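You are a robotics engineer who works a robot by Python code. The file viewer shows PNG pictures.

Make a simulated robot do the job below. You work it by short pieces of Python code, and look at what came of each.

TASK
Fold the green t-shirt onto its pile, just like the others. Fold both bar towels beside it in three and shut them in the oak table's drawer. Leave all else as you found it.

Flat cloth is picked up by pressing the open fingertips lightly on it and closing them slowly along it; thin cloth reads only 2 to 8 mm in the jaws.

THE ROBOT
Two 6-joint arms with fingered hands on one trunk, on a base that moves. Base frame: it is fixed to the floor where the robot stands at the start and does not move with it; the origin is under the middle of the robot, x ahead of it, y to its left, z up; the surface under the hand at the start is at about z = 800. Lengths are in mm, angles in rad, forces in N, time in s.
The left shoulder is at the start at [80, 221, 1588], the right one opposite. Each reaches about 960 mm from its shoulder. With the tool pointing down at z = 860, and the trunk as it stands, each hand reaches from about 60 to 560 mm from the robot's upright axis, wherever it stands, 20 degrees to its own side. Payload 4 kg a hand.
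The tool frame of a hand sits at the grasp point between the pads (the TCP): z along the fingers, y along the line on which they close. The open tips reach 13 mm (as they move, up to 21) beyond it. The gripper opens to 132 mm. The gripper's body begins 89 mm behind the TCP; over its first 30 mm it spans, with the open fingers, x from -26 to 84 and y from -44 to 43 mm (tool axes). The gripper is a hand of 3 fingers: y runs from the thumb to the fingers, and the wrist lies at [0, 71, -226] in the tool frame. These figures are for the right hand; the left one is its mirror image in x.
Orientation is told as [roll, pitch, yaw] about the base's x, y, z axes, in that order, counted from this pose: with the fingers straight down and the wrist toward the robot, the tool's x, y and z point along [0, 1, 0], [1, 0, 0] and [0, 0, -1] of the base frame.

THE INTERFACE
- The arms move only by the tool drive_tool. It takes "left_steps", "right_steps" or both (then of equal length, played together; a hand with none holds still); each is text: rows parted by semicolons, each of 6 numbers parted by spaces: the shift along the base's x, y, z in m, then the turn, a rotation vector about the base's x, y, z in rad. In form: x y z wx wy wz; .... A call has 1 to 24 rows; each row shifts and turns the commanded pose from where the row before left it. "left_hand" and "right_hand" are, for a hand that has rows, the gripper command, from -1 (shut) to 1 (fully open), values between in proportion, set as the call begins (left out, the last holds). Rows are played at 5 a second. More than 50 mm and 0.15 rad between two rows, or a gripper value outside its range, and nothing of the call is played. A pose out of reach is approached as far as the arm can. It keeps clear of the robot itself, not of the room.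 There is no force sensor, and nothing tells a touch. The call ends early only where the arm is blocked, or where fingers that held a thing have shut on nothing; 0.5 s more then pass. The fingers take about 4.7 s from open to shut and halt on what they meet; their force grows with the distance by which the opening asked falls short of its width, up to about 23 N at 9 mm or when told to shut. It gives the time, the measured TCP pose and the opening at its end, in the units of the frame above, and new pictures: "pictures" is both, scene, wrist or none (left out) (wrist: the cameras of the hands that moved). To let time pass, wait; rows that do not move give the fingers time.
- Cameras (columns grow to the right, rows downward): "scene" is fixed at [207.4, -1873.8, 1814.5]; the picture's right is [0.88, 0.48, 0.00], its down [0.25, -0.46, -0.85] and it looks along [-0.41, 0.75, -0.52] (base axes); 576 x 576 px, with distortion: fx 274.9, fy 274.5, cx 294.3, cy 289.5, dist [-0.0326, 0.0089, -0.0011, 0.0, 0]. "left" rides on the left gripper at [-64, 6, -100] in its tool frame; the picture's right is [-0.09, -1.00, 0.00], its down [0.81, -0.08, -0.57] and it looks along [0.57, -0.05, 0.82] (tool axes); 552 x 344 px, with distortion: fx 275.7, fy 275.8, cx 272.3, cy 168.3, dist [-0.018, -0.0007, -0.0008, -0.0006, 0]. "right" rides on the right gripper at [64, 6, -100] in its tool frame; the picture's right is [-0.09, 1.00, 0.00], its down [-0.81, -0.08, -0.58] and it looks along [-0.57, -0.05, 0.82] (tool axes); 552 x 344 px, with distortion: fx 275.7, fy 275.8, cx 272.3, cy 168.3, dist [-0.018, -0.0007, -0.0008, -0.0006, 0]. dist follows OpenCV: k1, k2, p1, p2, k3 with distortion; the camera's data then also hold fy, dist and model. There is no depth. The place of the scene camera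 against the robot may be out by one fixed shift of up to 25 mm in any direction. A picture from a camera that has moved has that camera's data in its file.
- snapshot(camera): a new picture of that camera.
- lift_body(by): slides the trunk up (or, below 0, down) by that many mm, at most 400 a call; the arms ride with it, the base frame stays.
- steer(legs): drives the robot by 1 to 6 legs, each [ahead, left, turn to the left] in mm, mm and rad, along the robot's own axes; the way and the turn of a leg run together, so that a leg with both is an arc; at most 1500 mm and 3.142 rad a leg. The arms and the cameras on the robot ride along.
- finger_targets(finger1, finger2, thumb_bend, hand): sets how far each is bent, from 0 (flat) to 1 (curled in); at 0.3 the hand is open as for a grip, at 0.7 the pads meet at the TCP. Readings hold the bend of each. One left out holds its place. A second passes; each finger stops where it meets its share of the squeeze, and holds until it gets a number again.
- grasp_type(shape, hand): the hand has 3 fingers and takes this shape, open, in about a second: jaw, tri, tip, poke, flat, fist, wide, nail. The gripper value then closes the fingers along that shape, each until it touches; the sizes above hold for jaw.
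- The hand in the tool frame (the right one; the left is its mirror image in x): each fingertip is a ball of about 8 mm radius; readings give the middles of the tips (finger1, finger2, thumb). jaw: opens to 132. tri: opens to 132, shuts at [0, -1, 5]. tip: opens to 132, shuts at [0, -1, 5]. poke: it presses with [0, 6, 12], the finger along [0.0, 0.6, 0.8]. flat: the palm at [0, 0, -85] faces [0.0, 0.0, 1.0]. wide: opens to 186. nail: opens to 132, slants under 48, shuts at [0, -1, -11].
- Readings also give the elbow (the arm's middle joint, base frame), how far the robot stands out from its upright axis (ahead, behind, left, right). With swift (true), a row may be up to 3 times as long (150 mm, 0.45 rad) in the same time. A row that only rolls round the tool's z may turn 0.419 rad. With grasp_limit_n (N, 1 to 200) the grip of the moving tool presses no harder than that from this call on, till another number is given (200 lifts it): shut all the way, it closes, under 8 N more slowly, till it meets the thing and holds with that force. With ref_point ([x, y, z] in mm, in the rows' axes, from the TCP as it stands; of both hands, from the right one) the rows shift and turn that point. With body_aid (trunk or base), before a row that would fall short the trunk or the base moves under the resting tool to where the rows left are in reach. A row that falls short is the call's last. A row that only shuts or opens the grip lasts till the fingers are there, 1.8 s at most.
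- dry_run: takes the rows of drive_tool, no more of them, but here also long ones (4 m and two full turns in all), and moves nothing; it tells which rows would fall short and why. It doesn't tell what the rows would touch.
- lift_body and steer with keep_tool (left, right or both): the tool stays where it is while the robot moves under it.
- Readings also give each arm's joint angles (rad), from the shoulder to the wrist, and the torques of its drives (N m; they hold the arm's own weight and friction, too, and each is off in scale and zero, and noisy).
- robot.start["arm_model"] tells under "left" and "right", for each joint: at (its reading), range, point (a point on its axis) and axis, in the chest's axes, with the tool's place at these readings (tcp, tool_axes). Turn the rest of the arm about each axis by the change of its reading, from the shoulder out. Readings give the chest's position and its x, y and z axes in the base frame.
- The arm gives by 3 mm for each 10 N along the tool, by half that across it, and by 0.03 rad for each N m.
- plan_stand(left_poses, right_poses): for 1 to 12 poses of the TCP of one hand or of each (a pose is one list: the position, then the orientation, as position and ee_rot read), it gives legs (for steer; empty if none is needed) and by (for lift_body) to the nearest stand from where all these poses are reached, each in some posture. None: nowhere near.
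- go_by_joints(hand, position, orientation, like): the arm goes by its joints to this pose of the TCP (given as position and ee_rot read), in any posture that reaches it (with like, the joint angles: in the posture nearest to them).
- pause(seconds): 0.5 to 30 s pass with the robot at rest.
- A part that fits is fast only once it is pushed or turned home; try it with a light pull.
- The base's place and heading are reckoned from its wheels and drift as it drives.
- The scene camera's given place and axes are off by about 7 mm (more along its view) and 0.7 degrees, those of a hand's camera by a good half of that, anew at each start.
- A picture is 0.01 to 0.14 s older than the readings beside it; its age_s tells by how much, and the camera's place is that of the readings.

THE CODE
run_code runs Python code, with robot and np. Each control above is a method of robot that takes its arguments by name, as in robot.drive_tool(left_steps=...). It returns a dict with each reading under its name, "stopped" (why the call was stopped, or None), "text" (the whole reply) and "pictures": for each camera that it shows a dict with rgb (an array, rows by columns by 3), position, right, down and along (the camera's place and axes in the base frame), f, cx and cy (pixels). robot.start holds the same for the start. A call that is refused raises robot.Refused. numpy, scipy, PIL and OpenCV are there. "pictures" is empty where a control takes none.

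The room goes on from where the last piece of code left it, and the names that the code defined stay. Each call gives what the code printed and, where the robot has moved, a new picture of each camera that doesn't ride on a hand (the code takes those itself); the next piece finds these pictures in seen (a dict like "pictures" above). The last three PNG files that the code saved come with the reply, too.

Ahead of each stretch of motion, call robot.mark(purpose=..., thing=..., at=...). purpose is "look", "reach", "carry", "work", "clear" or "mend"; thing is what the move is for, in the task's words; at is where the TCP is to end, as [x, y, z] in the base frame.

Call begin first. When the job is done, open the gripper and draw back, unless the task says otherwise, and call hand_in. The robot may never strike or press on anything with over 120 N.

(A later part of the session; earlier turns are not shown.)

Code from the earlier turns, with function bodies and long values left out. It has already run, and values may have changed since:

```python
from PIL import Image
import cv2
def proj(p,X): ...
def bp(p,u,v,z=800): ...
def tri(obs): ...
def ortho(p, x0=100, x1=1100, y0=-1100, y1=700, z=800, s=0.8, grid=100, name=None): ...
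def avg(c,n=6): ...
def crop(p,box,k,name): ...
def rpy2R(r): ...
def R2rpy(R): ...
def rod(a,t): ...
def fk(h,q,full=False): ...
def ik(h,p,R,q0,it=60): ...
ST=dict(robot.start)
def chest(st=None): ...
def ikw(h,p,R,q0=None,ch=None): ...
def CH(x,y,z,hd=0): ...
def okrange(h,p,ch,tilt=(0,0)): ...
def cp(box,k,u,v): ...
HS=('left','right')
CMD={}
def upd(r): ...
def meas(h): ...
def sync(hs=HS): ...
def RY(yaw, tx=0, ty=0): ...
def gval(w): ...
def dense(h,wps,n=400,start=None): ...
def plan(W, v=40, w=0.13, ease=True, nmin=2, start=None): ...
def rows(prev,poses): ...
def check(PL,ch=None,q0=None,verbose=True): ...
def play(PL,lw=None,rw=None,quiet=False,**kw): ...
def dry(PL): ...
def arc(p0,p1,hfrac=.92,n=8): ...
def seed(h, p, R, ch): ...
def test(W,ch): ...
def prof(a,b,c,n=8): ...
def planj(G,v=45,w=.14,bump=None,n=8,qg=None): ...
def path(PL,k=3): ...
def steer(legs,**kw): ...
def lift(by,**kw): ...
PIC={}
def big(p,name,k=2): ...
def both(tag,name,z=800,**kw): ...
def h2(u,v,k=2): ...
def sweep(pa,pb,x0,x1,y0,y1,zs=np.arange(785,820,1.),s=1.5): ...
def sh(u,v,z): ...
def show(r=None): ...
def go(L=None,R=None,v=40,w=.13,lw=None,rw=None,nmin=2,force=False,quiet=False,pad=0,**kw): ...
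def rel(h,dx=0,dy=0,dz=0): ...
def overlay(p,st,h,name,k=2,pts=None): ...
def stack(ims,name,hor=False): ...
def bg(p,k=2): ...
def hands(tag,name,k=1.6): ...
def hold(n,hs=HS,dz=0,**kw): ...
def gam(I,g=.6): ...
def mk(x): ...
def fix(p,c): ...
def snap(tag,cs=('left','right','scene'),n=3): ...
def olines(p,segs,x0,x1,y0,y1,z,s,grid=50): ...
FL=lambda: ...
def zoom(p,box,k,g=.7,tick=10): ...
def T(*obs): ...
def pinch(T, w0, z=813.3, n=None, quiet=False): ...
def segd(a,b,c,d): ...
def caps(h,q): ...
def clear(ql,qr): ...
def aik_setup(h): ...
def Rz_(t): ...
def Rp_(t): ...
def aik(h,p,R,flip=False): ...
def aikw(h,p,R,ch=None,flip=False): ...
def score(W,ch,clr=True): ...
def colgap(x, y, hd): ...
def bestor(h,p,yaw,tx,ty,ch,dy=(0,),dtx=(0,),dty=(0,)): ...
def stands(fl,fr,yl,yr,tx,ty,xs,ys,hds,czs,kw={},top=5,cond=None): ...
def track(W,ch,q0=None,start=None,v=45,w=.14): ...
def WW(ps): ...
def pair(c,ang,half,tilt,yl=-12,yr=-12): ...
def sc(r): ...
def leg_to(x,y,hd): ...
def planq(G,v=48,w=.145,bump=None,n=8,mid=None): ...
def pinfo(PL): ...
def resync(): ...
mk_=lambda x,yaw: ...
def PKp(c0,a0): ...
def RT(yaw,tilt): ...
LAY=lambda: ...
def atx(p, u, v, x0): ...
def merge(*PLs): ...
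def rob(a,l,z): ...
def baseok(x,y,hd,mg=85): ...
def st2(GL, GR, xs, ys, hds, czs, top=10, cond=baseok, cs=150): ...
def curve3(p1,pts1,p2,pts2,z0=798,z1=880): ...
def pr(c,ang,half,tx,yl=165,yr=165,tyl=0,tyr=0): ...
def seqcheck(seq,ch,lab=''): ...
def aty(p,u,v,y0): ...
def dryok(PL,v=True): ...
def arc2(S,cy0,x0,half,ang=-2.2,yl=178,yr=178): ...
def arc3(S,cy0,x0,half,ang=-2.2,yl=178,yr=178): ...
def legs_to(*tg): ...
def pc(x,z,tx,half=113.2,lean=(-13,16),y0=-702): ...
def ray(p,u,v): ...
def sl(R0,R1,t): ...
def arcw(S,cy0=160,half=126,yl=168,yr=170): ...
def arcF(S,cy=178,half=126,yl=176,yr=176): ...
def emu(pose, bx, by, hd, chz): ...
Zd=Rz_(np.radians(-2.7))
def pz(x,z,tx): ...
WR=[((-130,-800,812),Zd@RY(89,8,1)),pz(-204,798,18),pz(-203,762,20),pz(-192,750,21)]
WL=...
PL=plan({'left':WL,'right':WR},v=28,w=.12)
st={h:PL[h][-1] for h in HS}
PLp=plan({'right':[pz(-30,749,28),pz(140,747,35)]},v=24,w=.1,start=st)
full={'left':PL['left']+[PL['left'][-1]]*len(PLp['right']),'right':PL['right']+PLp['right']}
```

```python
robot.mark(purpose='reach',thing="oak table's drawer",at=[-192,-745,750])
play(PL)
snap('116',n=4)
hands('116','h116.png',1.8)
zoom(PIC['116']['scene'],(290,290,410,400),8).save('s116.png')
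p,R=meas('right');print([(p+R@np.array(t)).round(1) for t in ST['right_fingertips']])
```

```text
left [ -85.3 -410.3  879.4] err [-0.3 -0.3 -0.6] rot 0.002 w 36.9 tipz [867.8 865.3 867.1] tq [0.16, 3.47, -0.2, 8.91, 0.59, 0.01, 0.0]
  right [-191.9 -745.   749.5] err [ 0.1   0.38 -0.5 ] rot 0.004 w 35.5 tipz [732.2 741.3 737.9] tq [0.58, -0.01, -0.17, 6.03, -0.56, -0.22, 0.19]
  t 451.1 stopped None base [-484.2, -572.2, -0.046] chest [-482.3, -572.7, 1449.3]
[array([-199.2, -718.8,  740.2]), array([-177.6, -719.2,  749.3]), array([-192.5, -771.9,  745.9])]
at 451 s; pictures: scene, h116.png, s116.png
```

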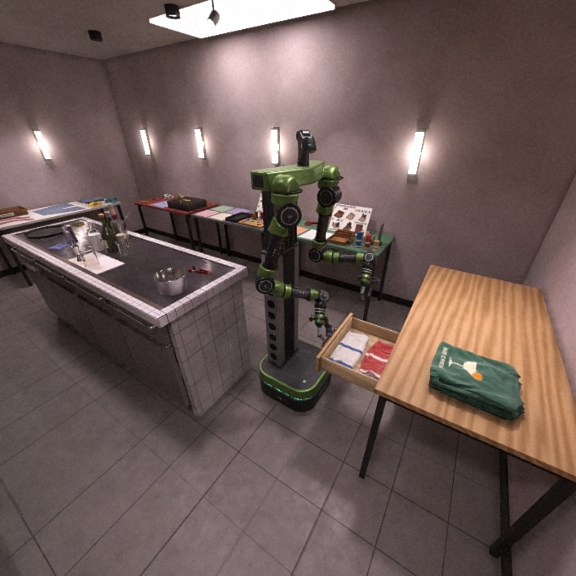

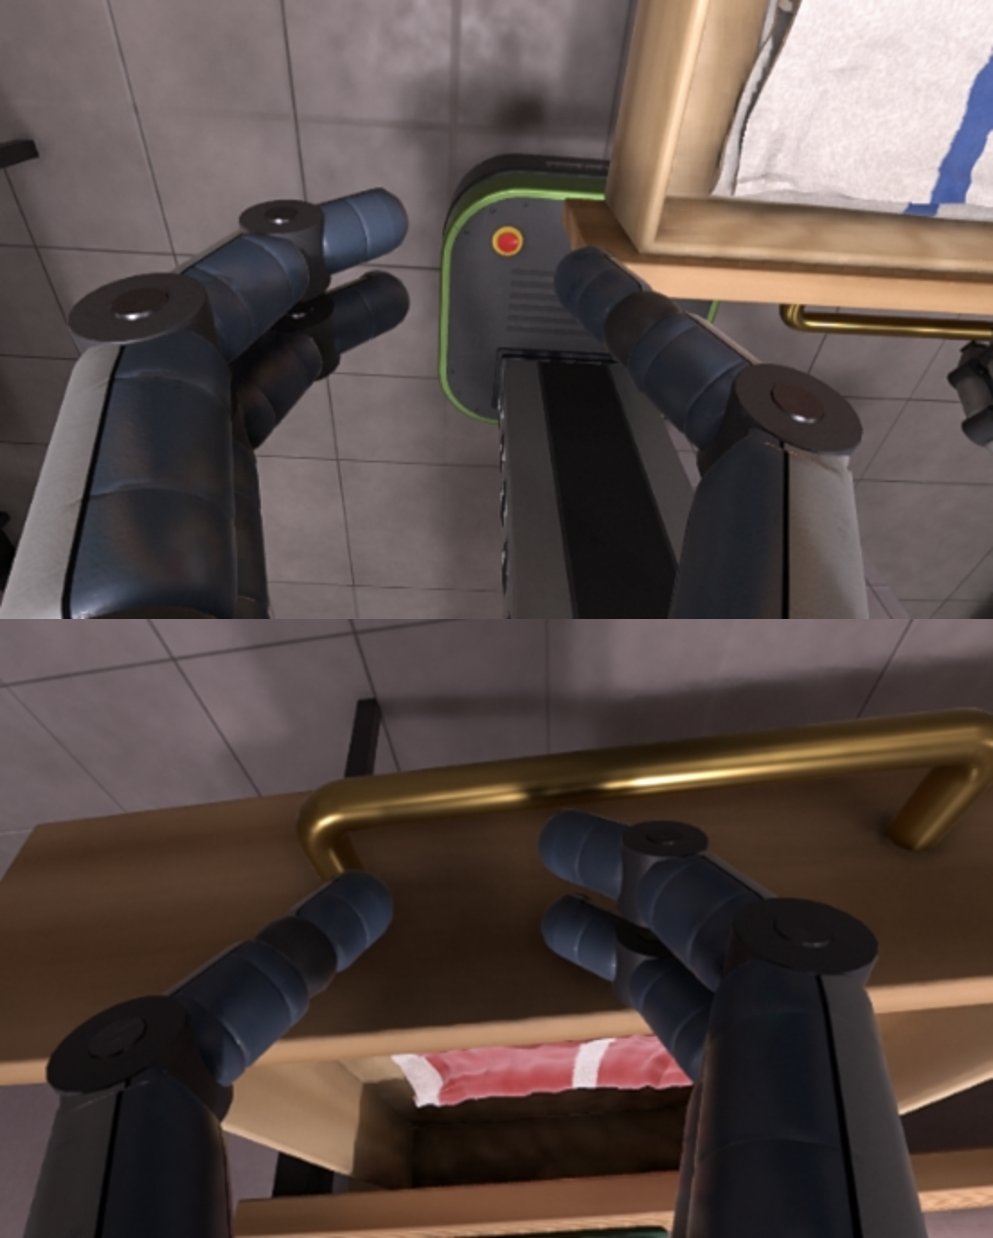

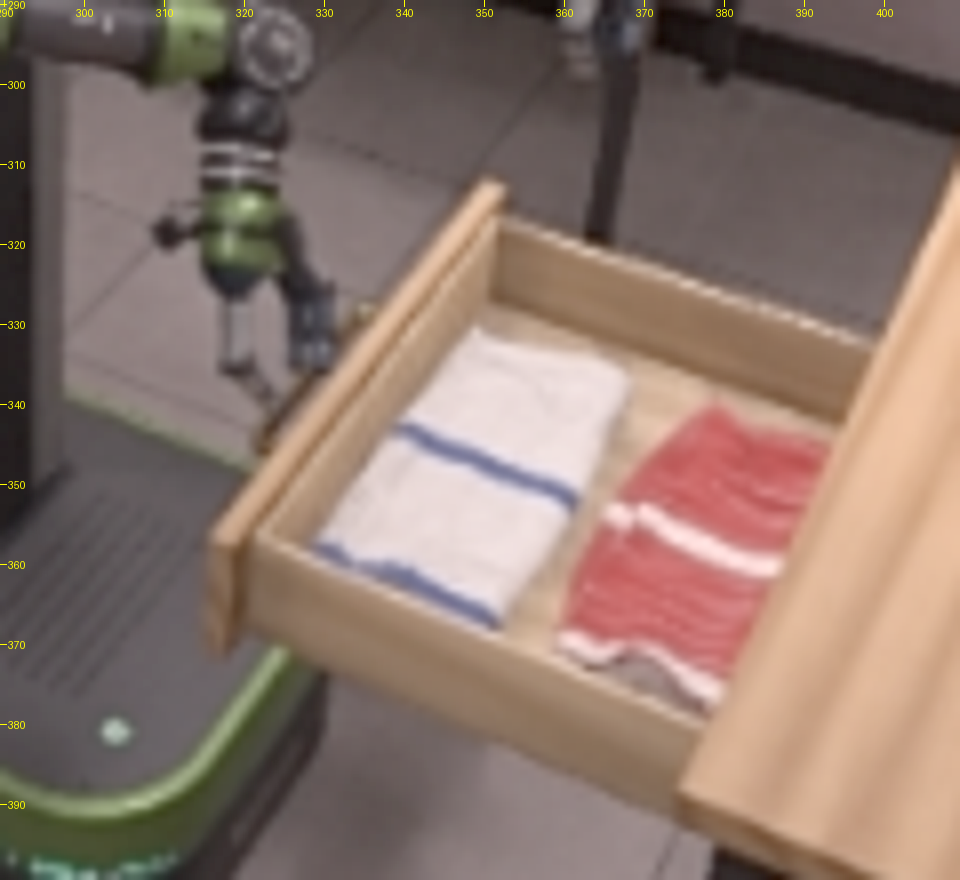

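```python
robot.mark(purpose='work',thing="oak table's drawer",at=[146,-761,747])
xs=np.array([-186,-176,-160,-138,-112,-86,-60,-34,-8,18,44,70,94,113,126,134,139,142.])
PLp={'right':[pz(x,np.interp(x,[-192,142],[750,747]),np.interp(x,[-192,142],[21,35])) for x in xs]}
assert dryok(PLp)
play(PLp)
p,R=meas('right');print([(p+R@np.array(t)).round(1) for t in ST['right_fingertips']])
snap('117',n=4)
hands('117','h117.png',1.8)
stack([zoom(PIC['117']['scene'],(350,300,420,410),7),zoom(PIC['48']['scene'],(350,300,420,410),7)],'s117.png',hor=True)
```

```text
left [ -84.8 -409.9  879.1] err [ 0.2  0.1 -0.9] rot 0.002 w 36.9 tipz [867.5 865.  866.8] tq [0.59, 3.69, -0.62, 8.66, 0.57, -0.11, 0.03]
  right [ 136.9 -759.8  744.8] err [-5.1   1.27 -2.2 ] rot 0.017 w 35.0 tipz [725.8 739.6 733.5] tq [3.84, 21.31, 0.2, 10.11, -1.81, 0.66, 1.59]
  t 455.3 stopped None base [-484.2, -572.2, -0.046] chest [-482.4, -571.6, 1449.3]
[array([ 131.6, -733.8,  733.8]), array([ 151. , -734.1,  747.6]), array([ 137.5, -786.7,  741.5])]
at 455 s; pictures: scene, h117.png, s117.png
```

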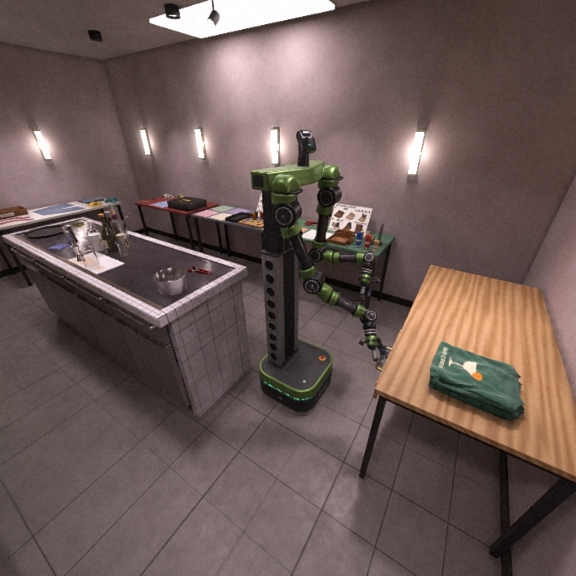

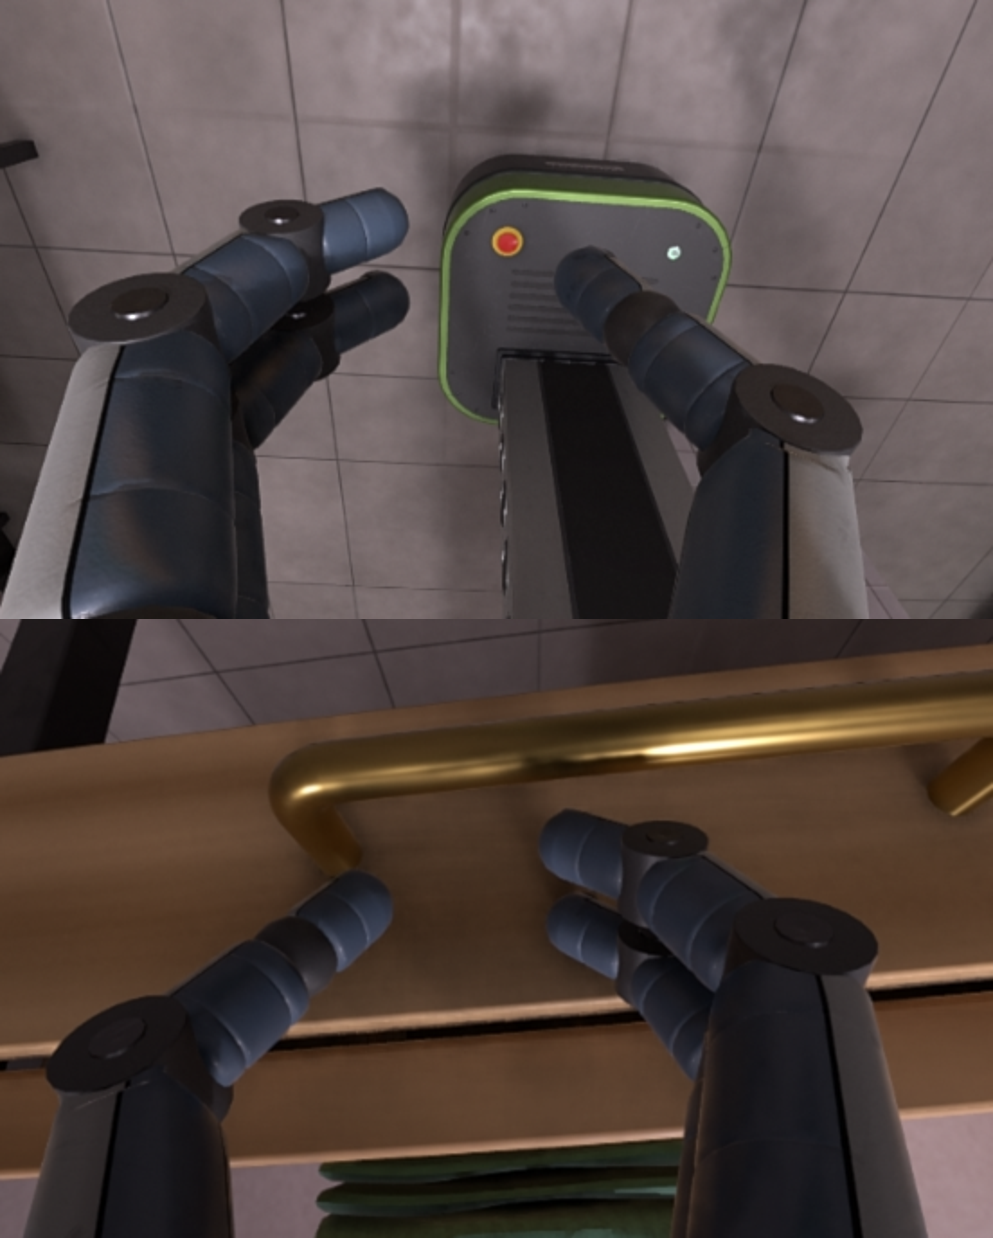

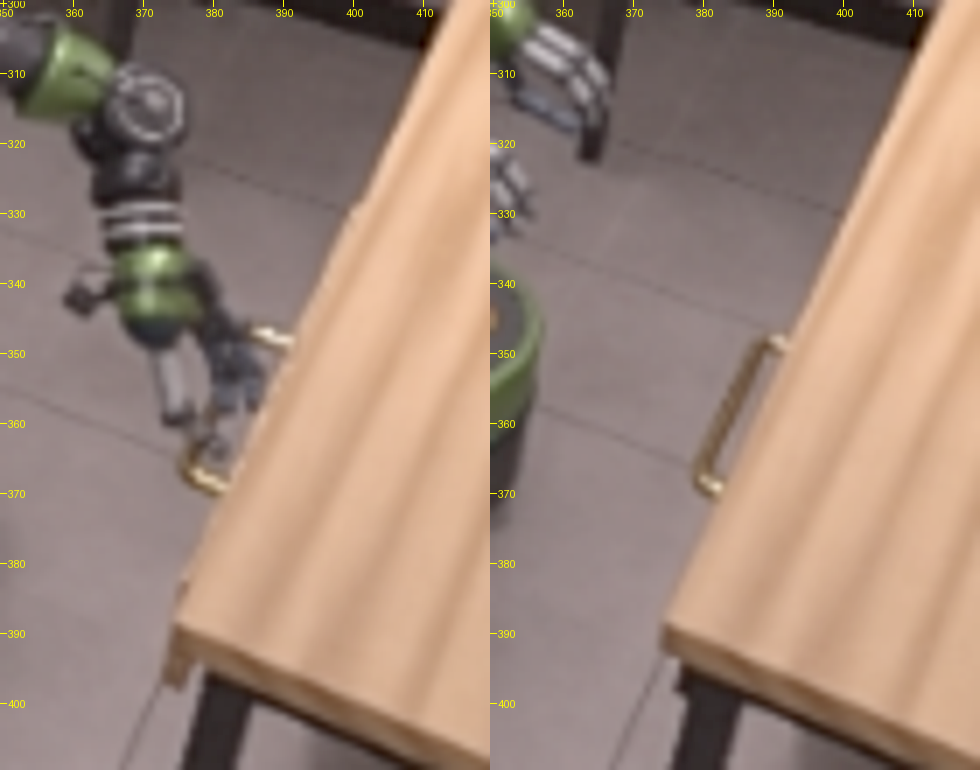

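```python
PLp={'right':[pz(146,745.5,39),pz(151,744,43),pz(156,743,46),pz(160,742.5,47),pz(163,742.5,47),pz(163,742.5,47)]}
check(PLp);assert dryok(PLp)
play(PLp)
p,R=meas('right');print([(p+R@np.array(t)).round(1) for t in ST['right_fingertips']])
snap('118',n=4)
bg(PIC['118']['right'],1.8).save('h118.png')
stack([zoom(PIC['118']['scene'],(360,330,410,410),10),zoom(PIC['48']['scene'],(360,330,410,410),10)],'s118.png',hor=True)
```

```text
right rows 6 worst 0.0mm 0.000rad @0 maxstep 0.13 margin 0.63 (3, 4) q [-0.31  0.35  0.    0.66 -1.23 -0.97 -0.19]
  left [ -85.4 -409.9  879.2] err [-0.4  0.1 -0.8] rot 0.003 w 36.9 tipz [867.6 865.1 866.9] tq [0.54, 4.09, -0.35, 8.85, 0.59, -0.18, -0.04]
  right [ 155.6 -760.2  740. ] err [-7.4   1.86 -2.5 ] rot 0.019 w 35.4 tipz [719.8 737.6 729.2] tq [3.91, 23.38, -0.17, 10.56, -1.58, -0.02, 1.51]
  t 457.1 stopped None base [-484.3, -572.2, -0.046] chest [-483.4, -571.6, 1449.3]
[array([ 152.7, -734.4,  727.8]), array([ 167.9, -735.9,  745.6]), array([ 157. , -787.2,  737.2])]
at 457 s; pictures: scene, h118.png, s118.png
```

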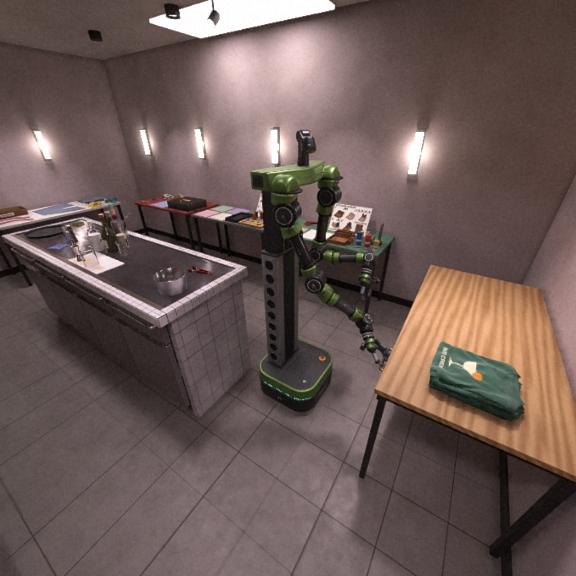

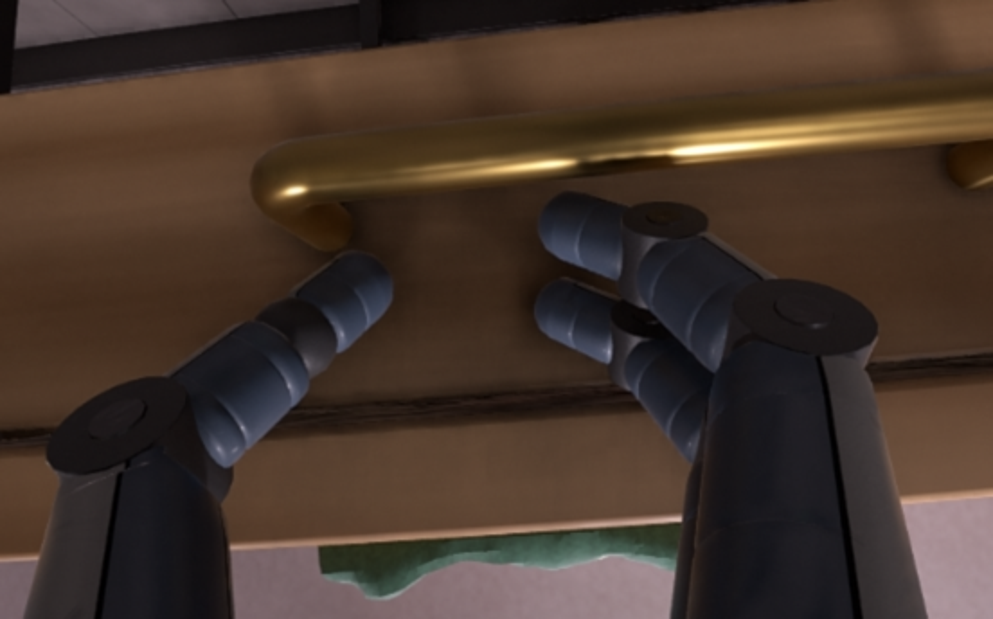

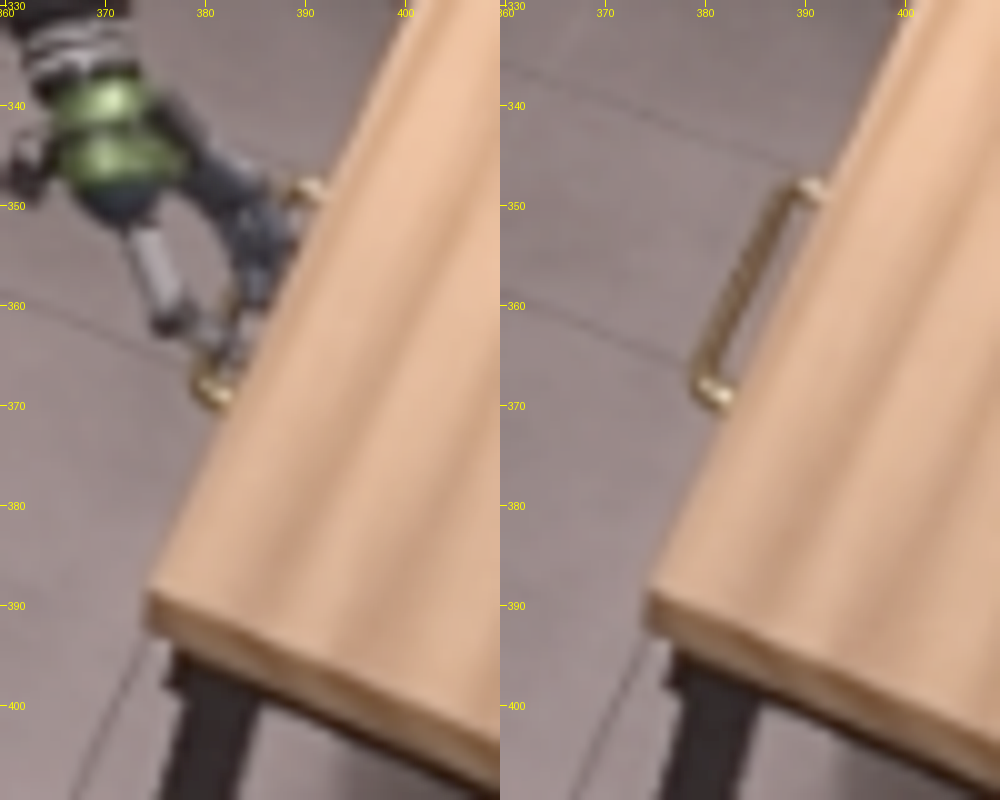

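```python
robot.mark(purpose='clear',thing="oak table's drawer",at=[-40,-752,850])
st={'right':pz(152,742.5,47),'left':CMD['left']}
PLb=plan({'right':[pz(132,758,47),pz(70,805,40),pz(-40,850,22)],'left':[CMD['left']]*3},v=30,w=.1,start=st)
PL={h:[st[h]]+PLb[h] for h in HS}
check(PL);pinfo(PL);assert dryok(PL)
play(PL,lw=90,rw=90)
snap('119',n=5)
hands('119','h119.png',1.8)
stack([zoom(PIC['119']['scene'],(360,330,410,410),10),zoom(PIC['48']['scene'],(360,330,410,410),10)],'s119.png',hor=True)
big(PIC['119']['scene'],'b119.png',2)
```

```text
left rows 11 worst 0.0mm 0.000rad @0 maxstep 0.01 margin 0.29 (5, 0) q [ 0.1  -0.24  0.    2.    0.71 -1.71  1.54]
  right rows 11 worst 0.0mm 0.000rad @2 maxstep 0.18 margin 0.38 (5, 10) q [-0.42 -0.16  0.    1.8  -0.77 -1.63 -1.04]
clear 171 lowest body {'left': 941, 'right': 744} tcp zmin {'left': 880, 'right': 742} xmax {'left': -85, 'right': 152}
  left [ -84.3 -410.3  878.9] err [ 0.7 -0.3 -1.1] rot 0.002 w 89.6 tipz [867.1 865.4 866.4] tq [0.6, 3.73, -0.03, 9.55, 0.58, -0.12, 0.0]
  right [ -39.2 -751.5  850. ] err [0.8  1.02 0.  ] rot 0.003 w 91.0 tipz [833.8 842.4 837.7] tq [0.8, 6.28, -0.09, 6.93, -0.59, 0.01, 0.17]
  t 460.7 stopped None base [-484.2, -572.2, -0.046] chest [-481.6, -572.4, 1449.3]
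at 461 s; pictures: scene, h119.png, s119.png, b119.png
```

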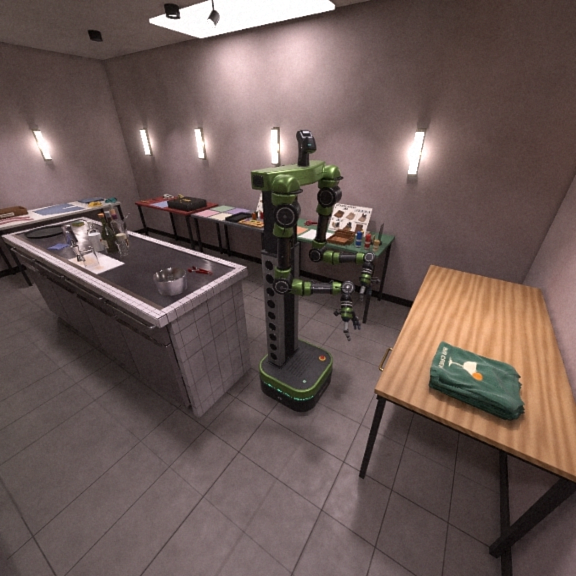

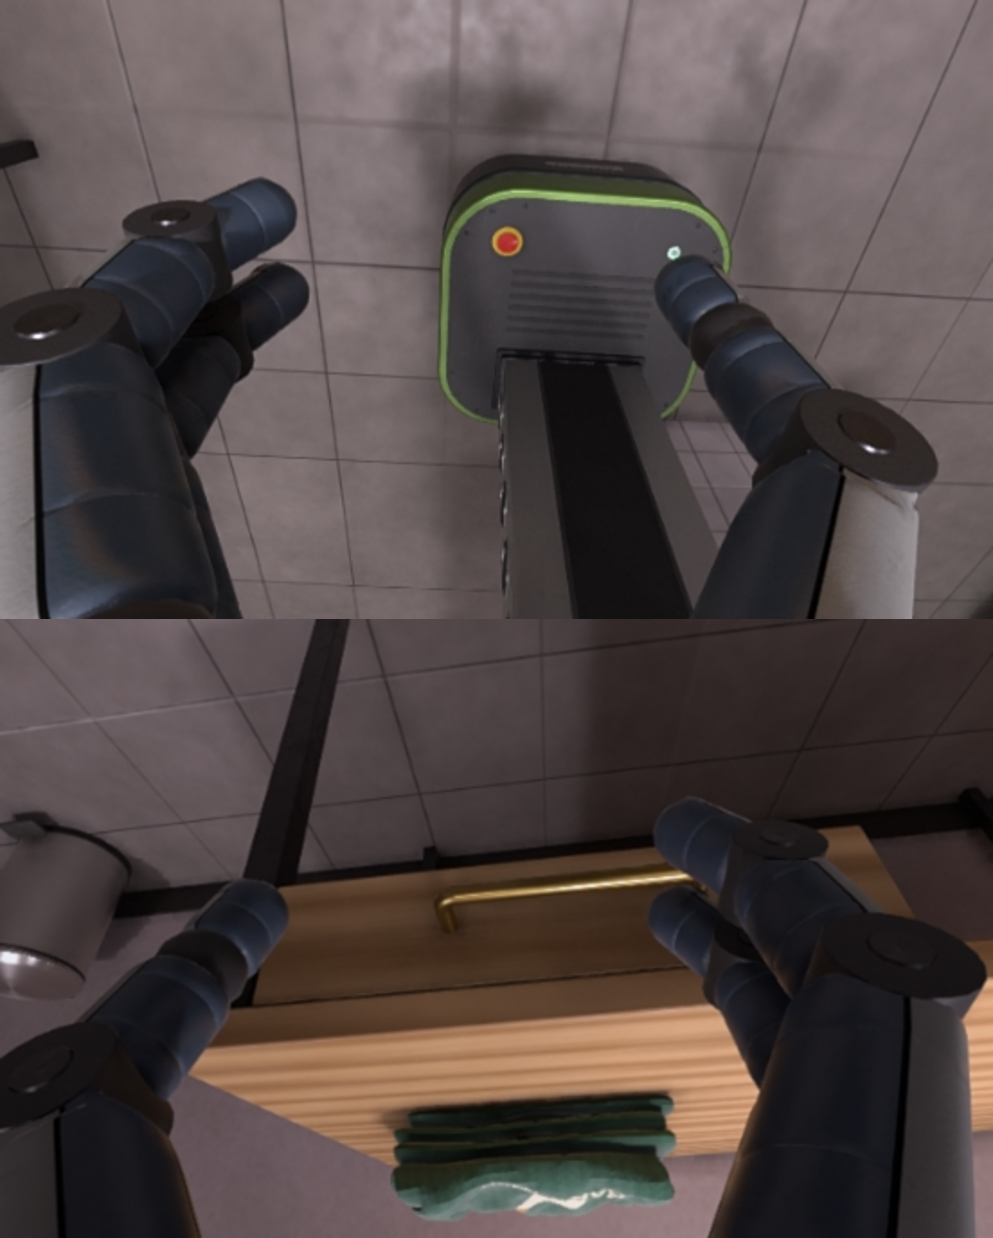

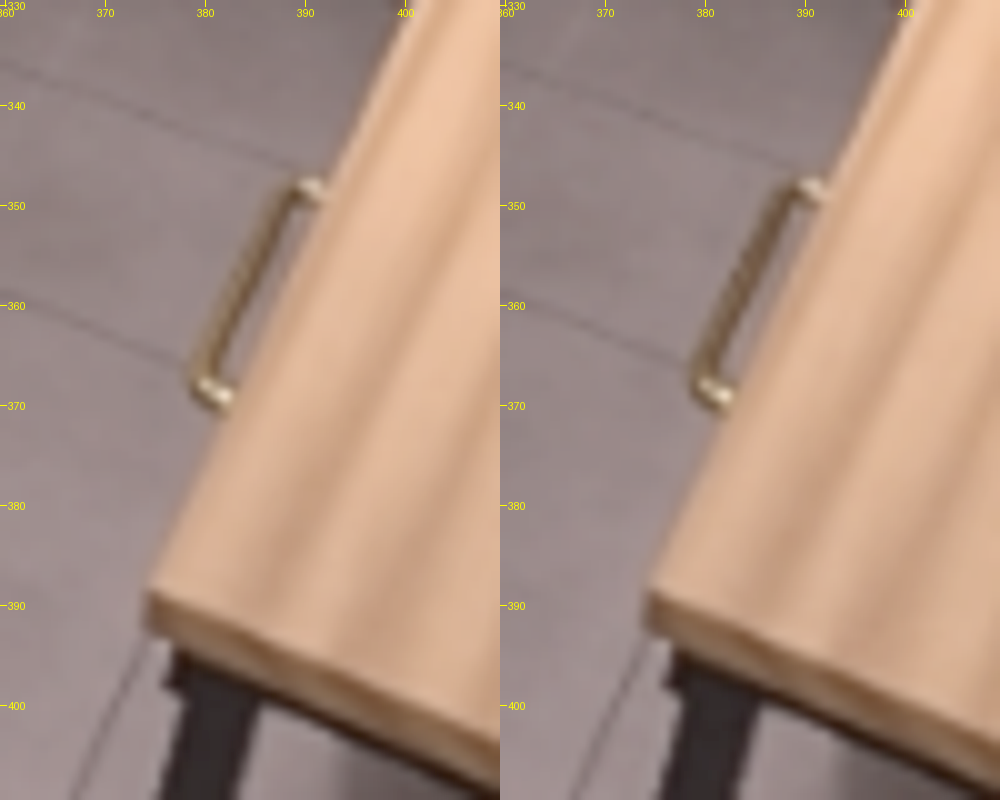

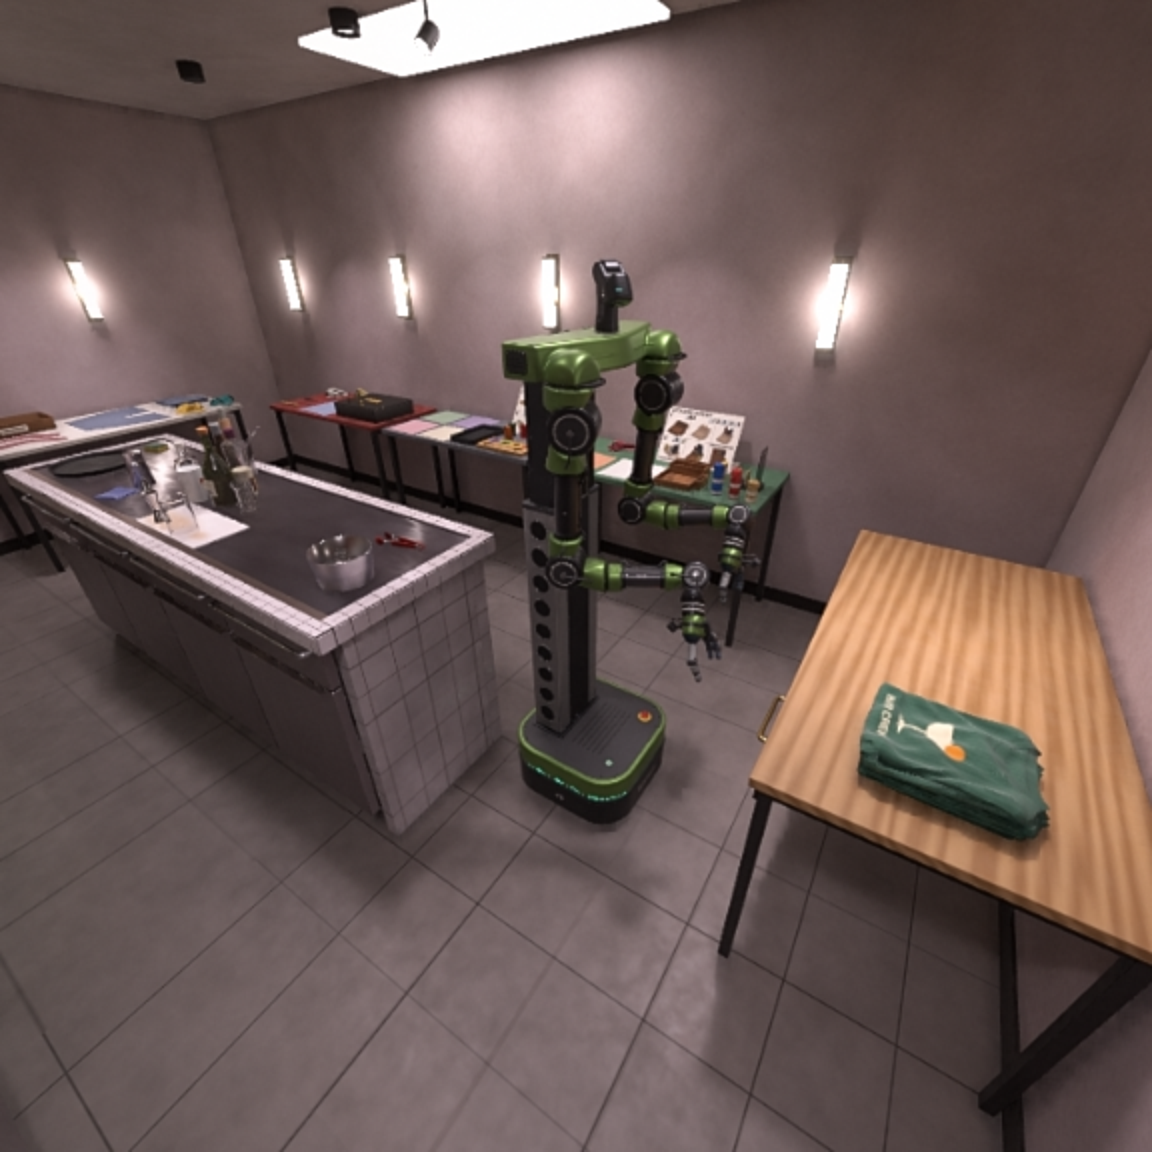

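```python
a=PIC['0']['scene']['rgb'].astype(float);b=PIC['119']['scene']['rgb'].astype(float)
d=np.abs(cv2.GaussianBlur(a,(0,0),1)-cv2.GaussianBlur(b,(0,0),1)).max(2)
stack([Image.fromarray(PIC['0']['scene']['rgb']).resize((800,800)),Image.fromarray(np.clip(d*4,0,255).astype(np.uint8)).convert('RGB').resize((800,800))],'diff.png',hor=True)
stack([zoom(PIC['0']['scene'],(415,325,540,430),6),zoom(PIC['119']['scene'],(415,325,540,430),6)],'pile.png',hor=True)
```

```text
at 461 s; pictures: diff.png, pile.png
```

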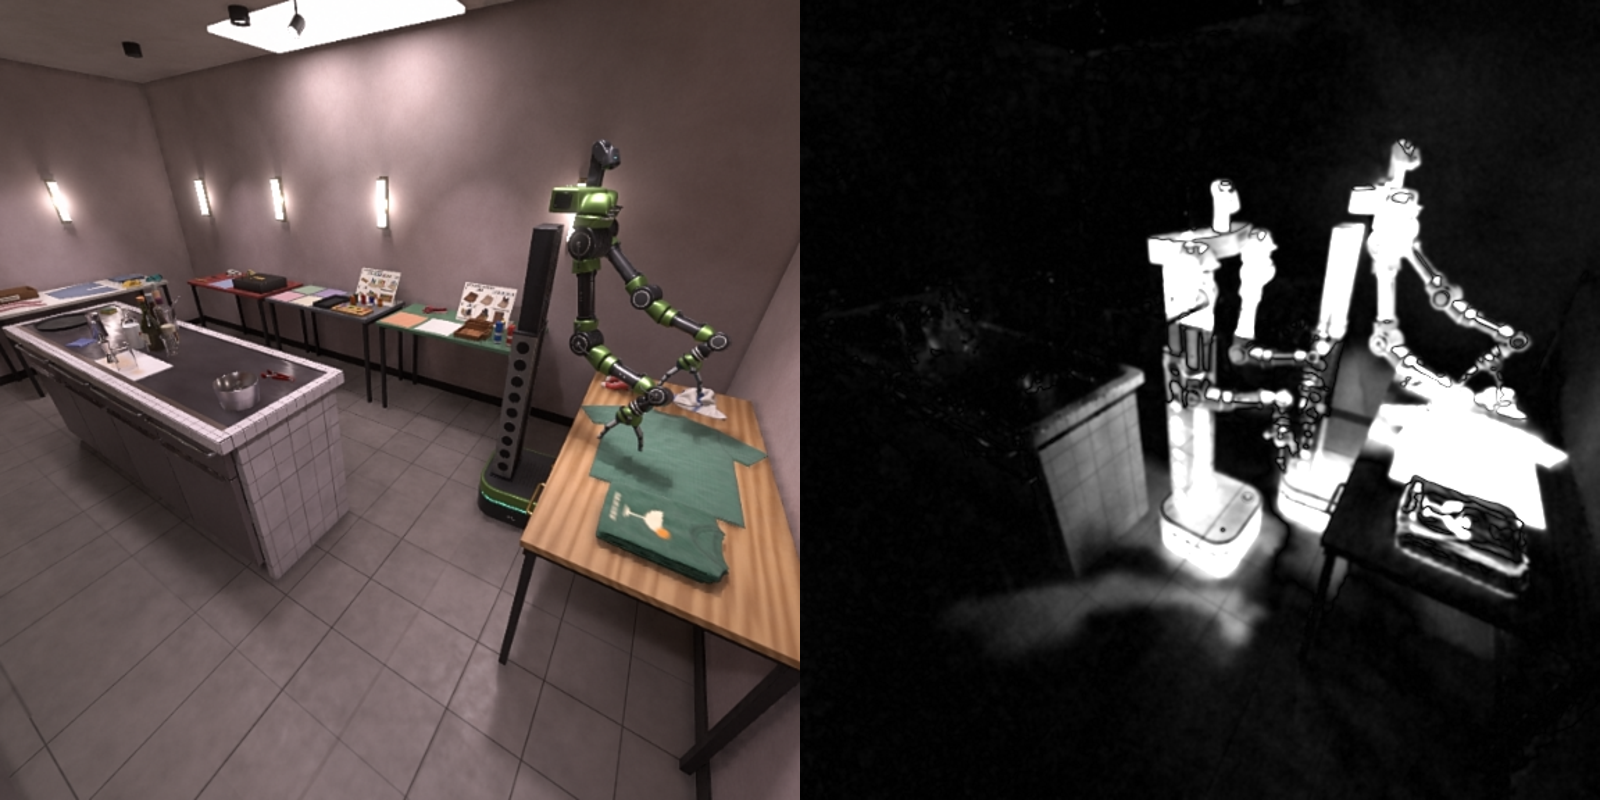

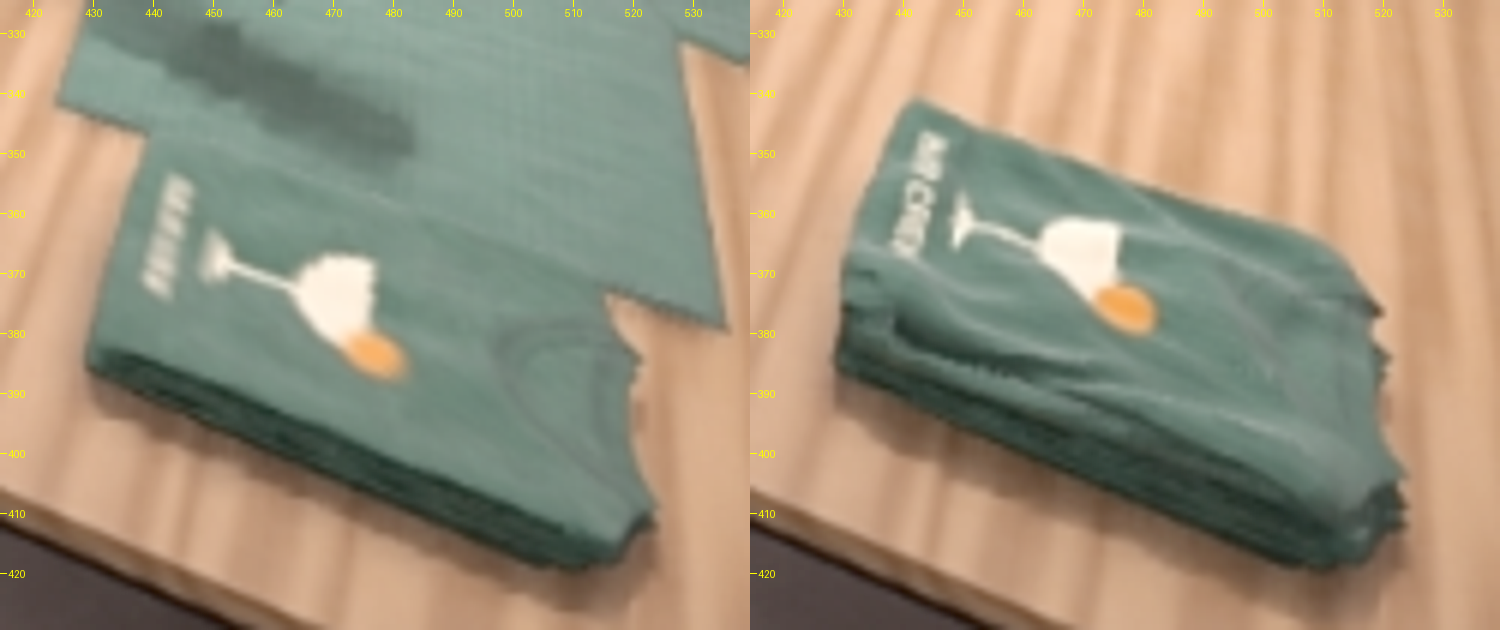

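Request:
hand_in()

```text
Handed in.
```

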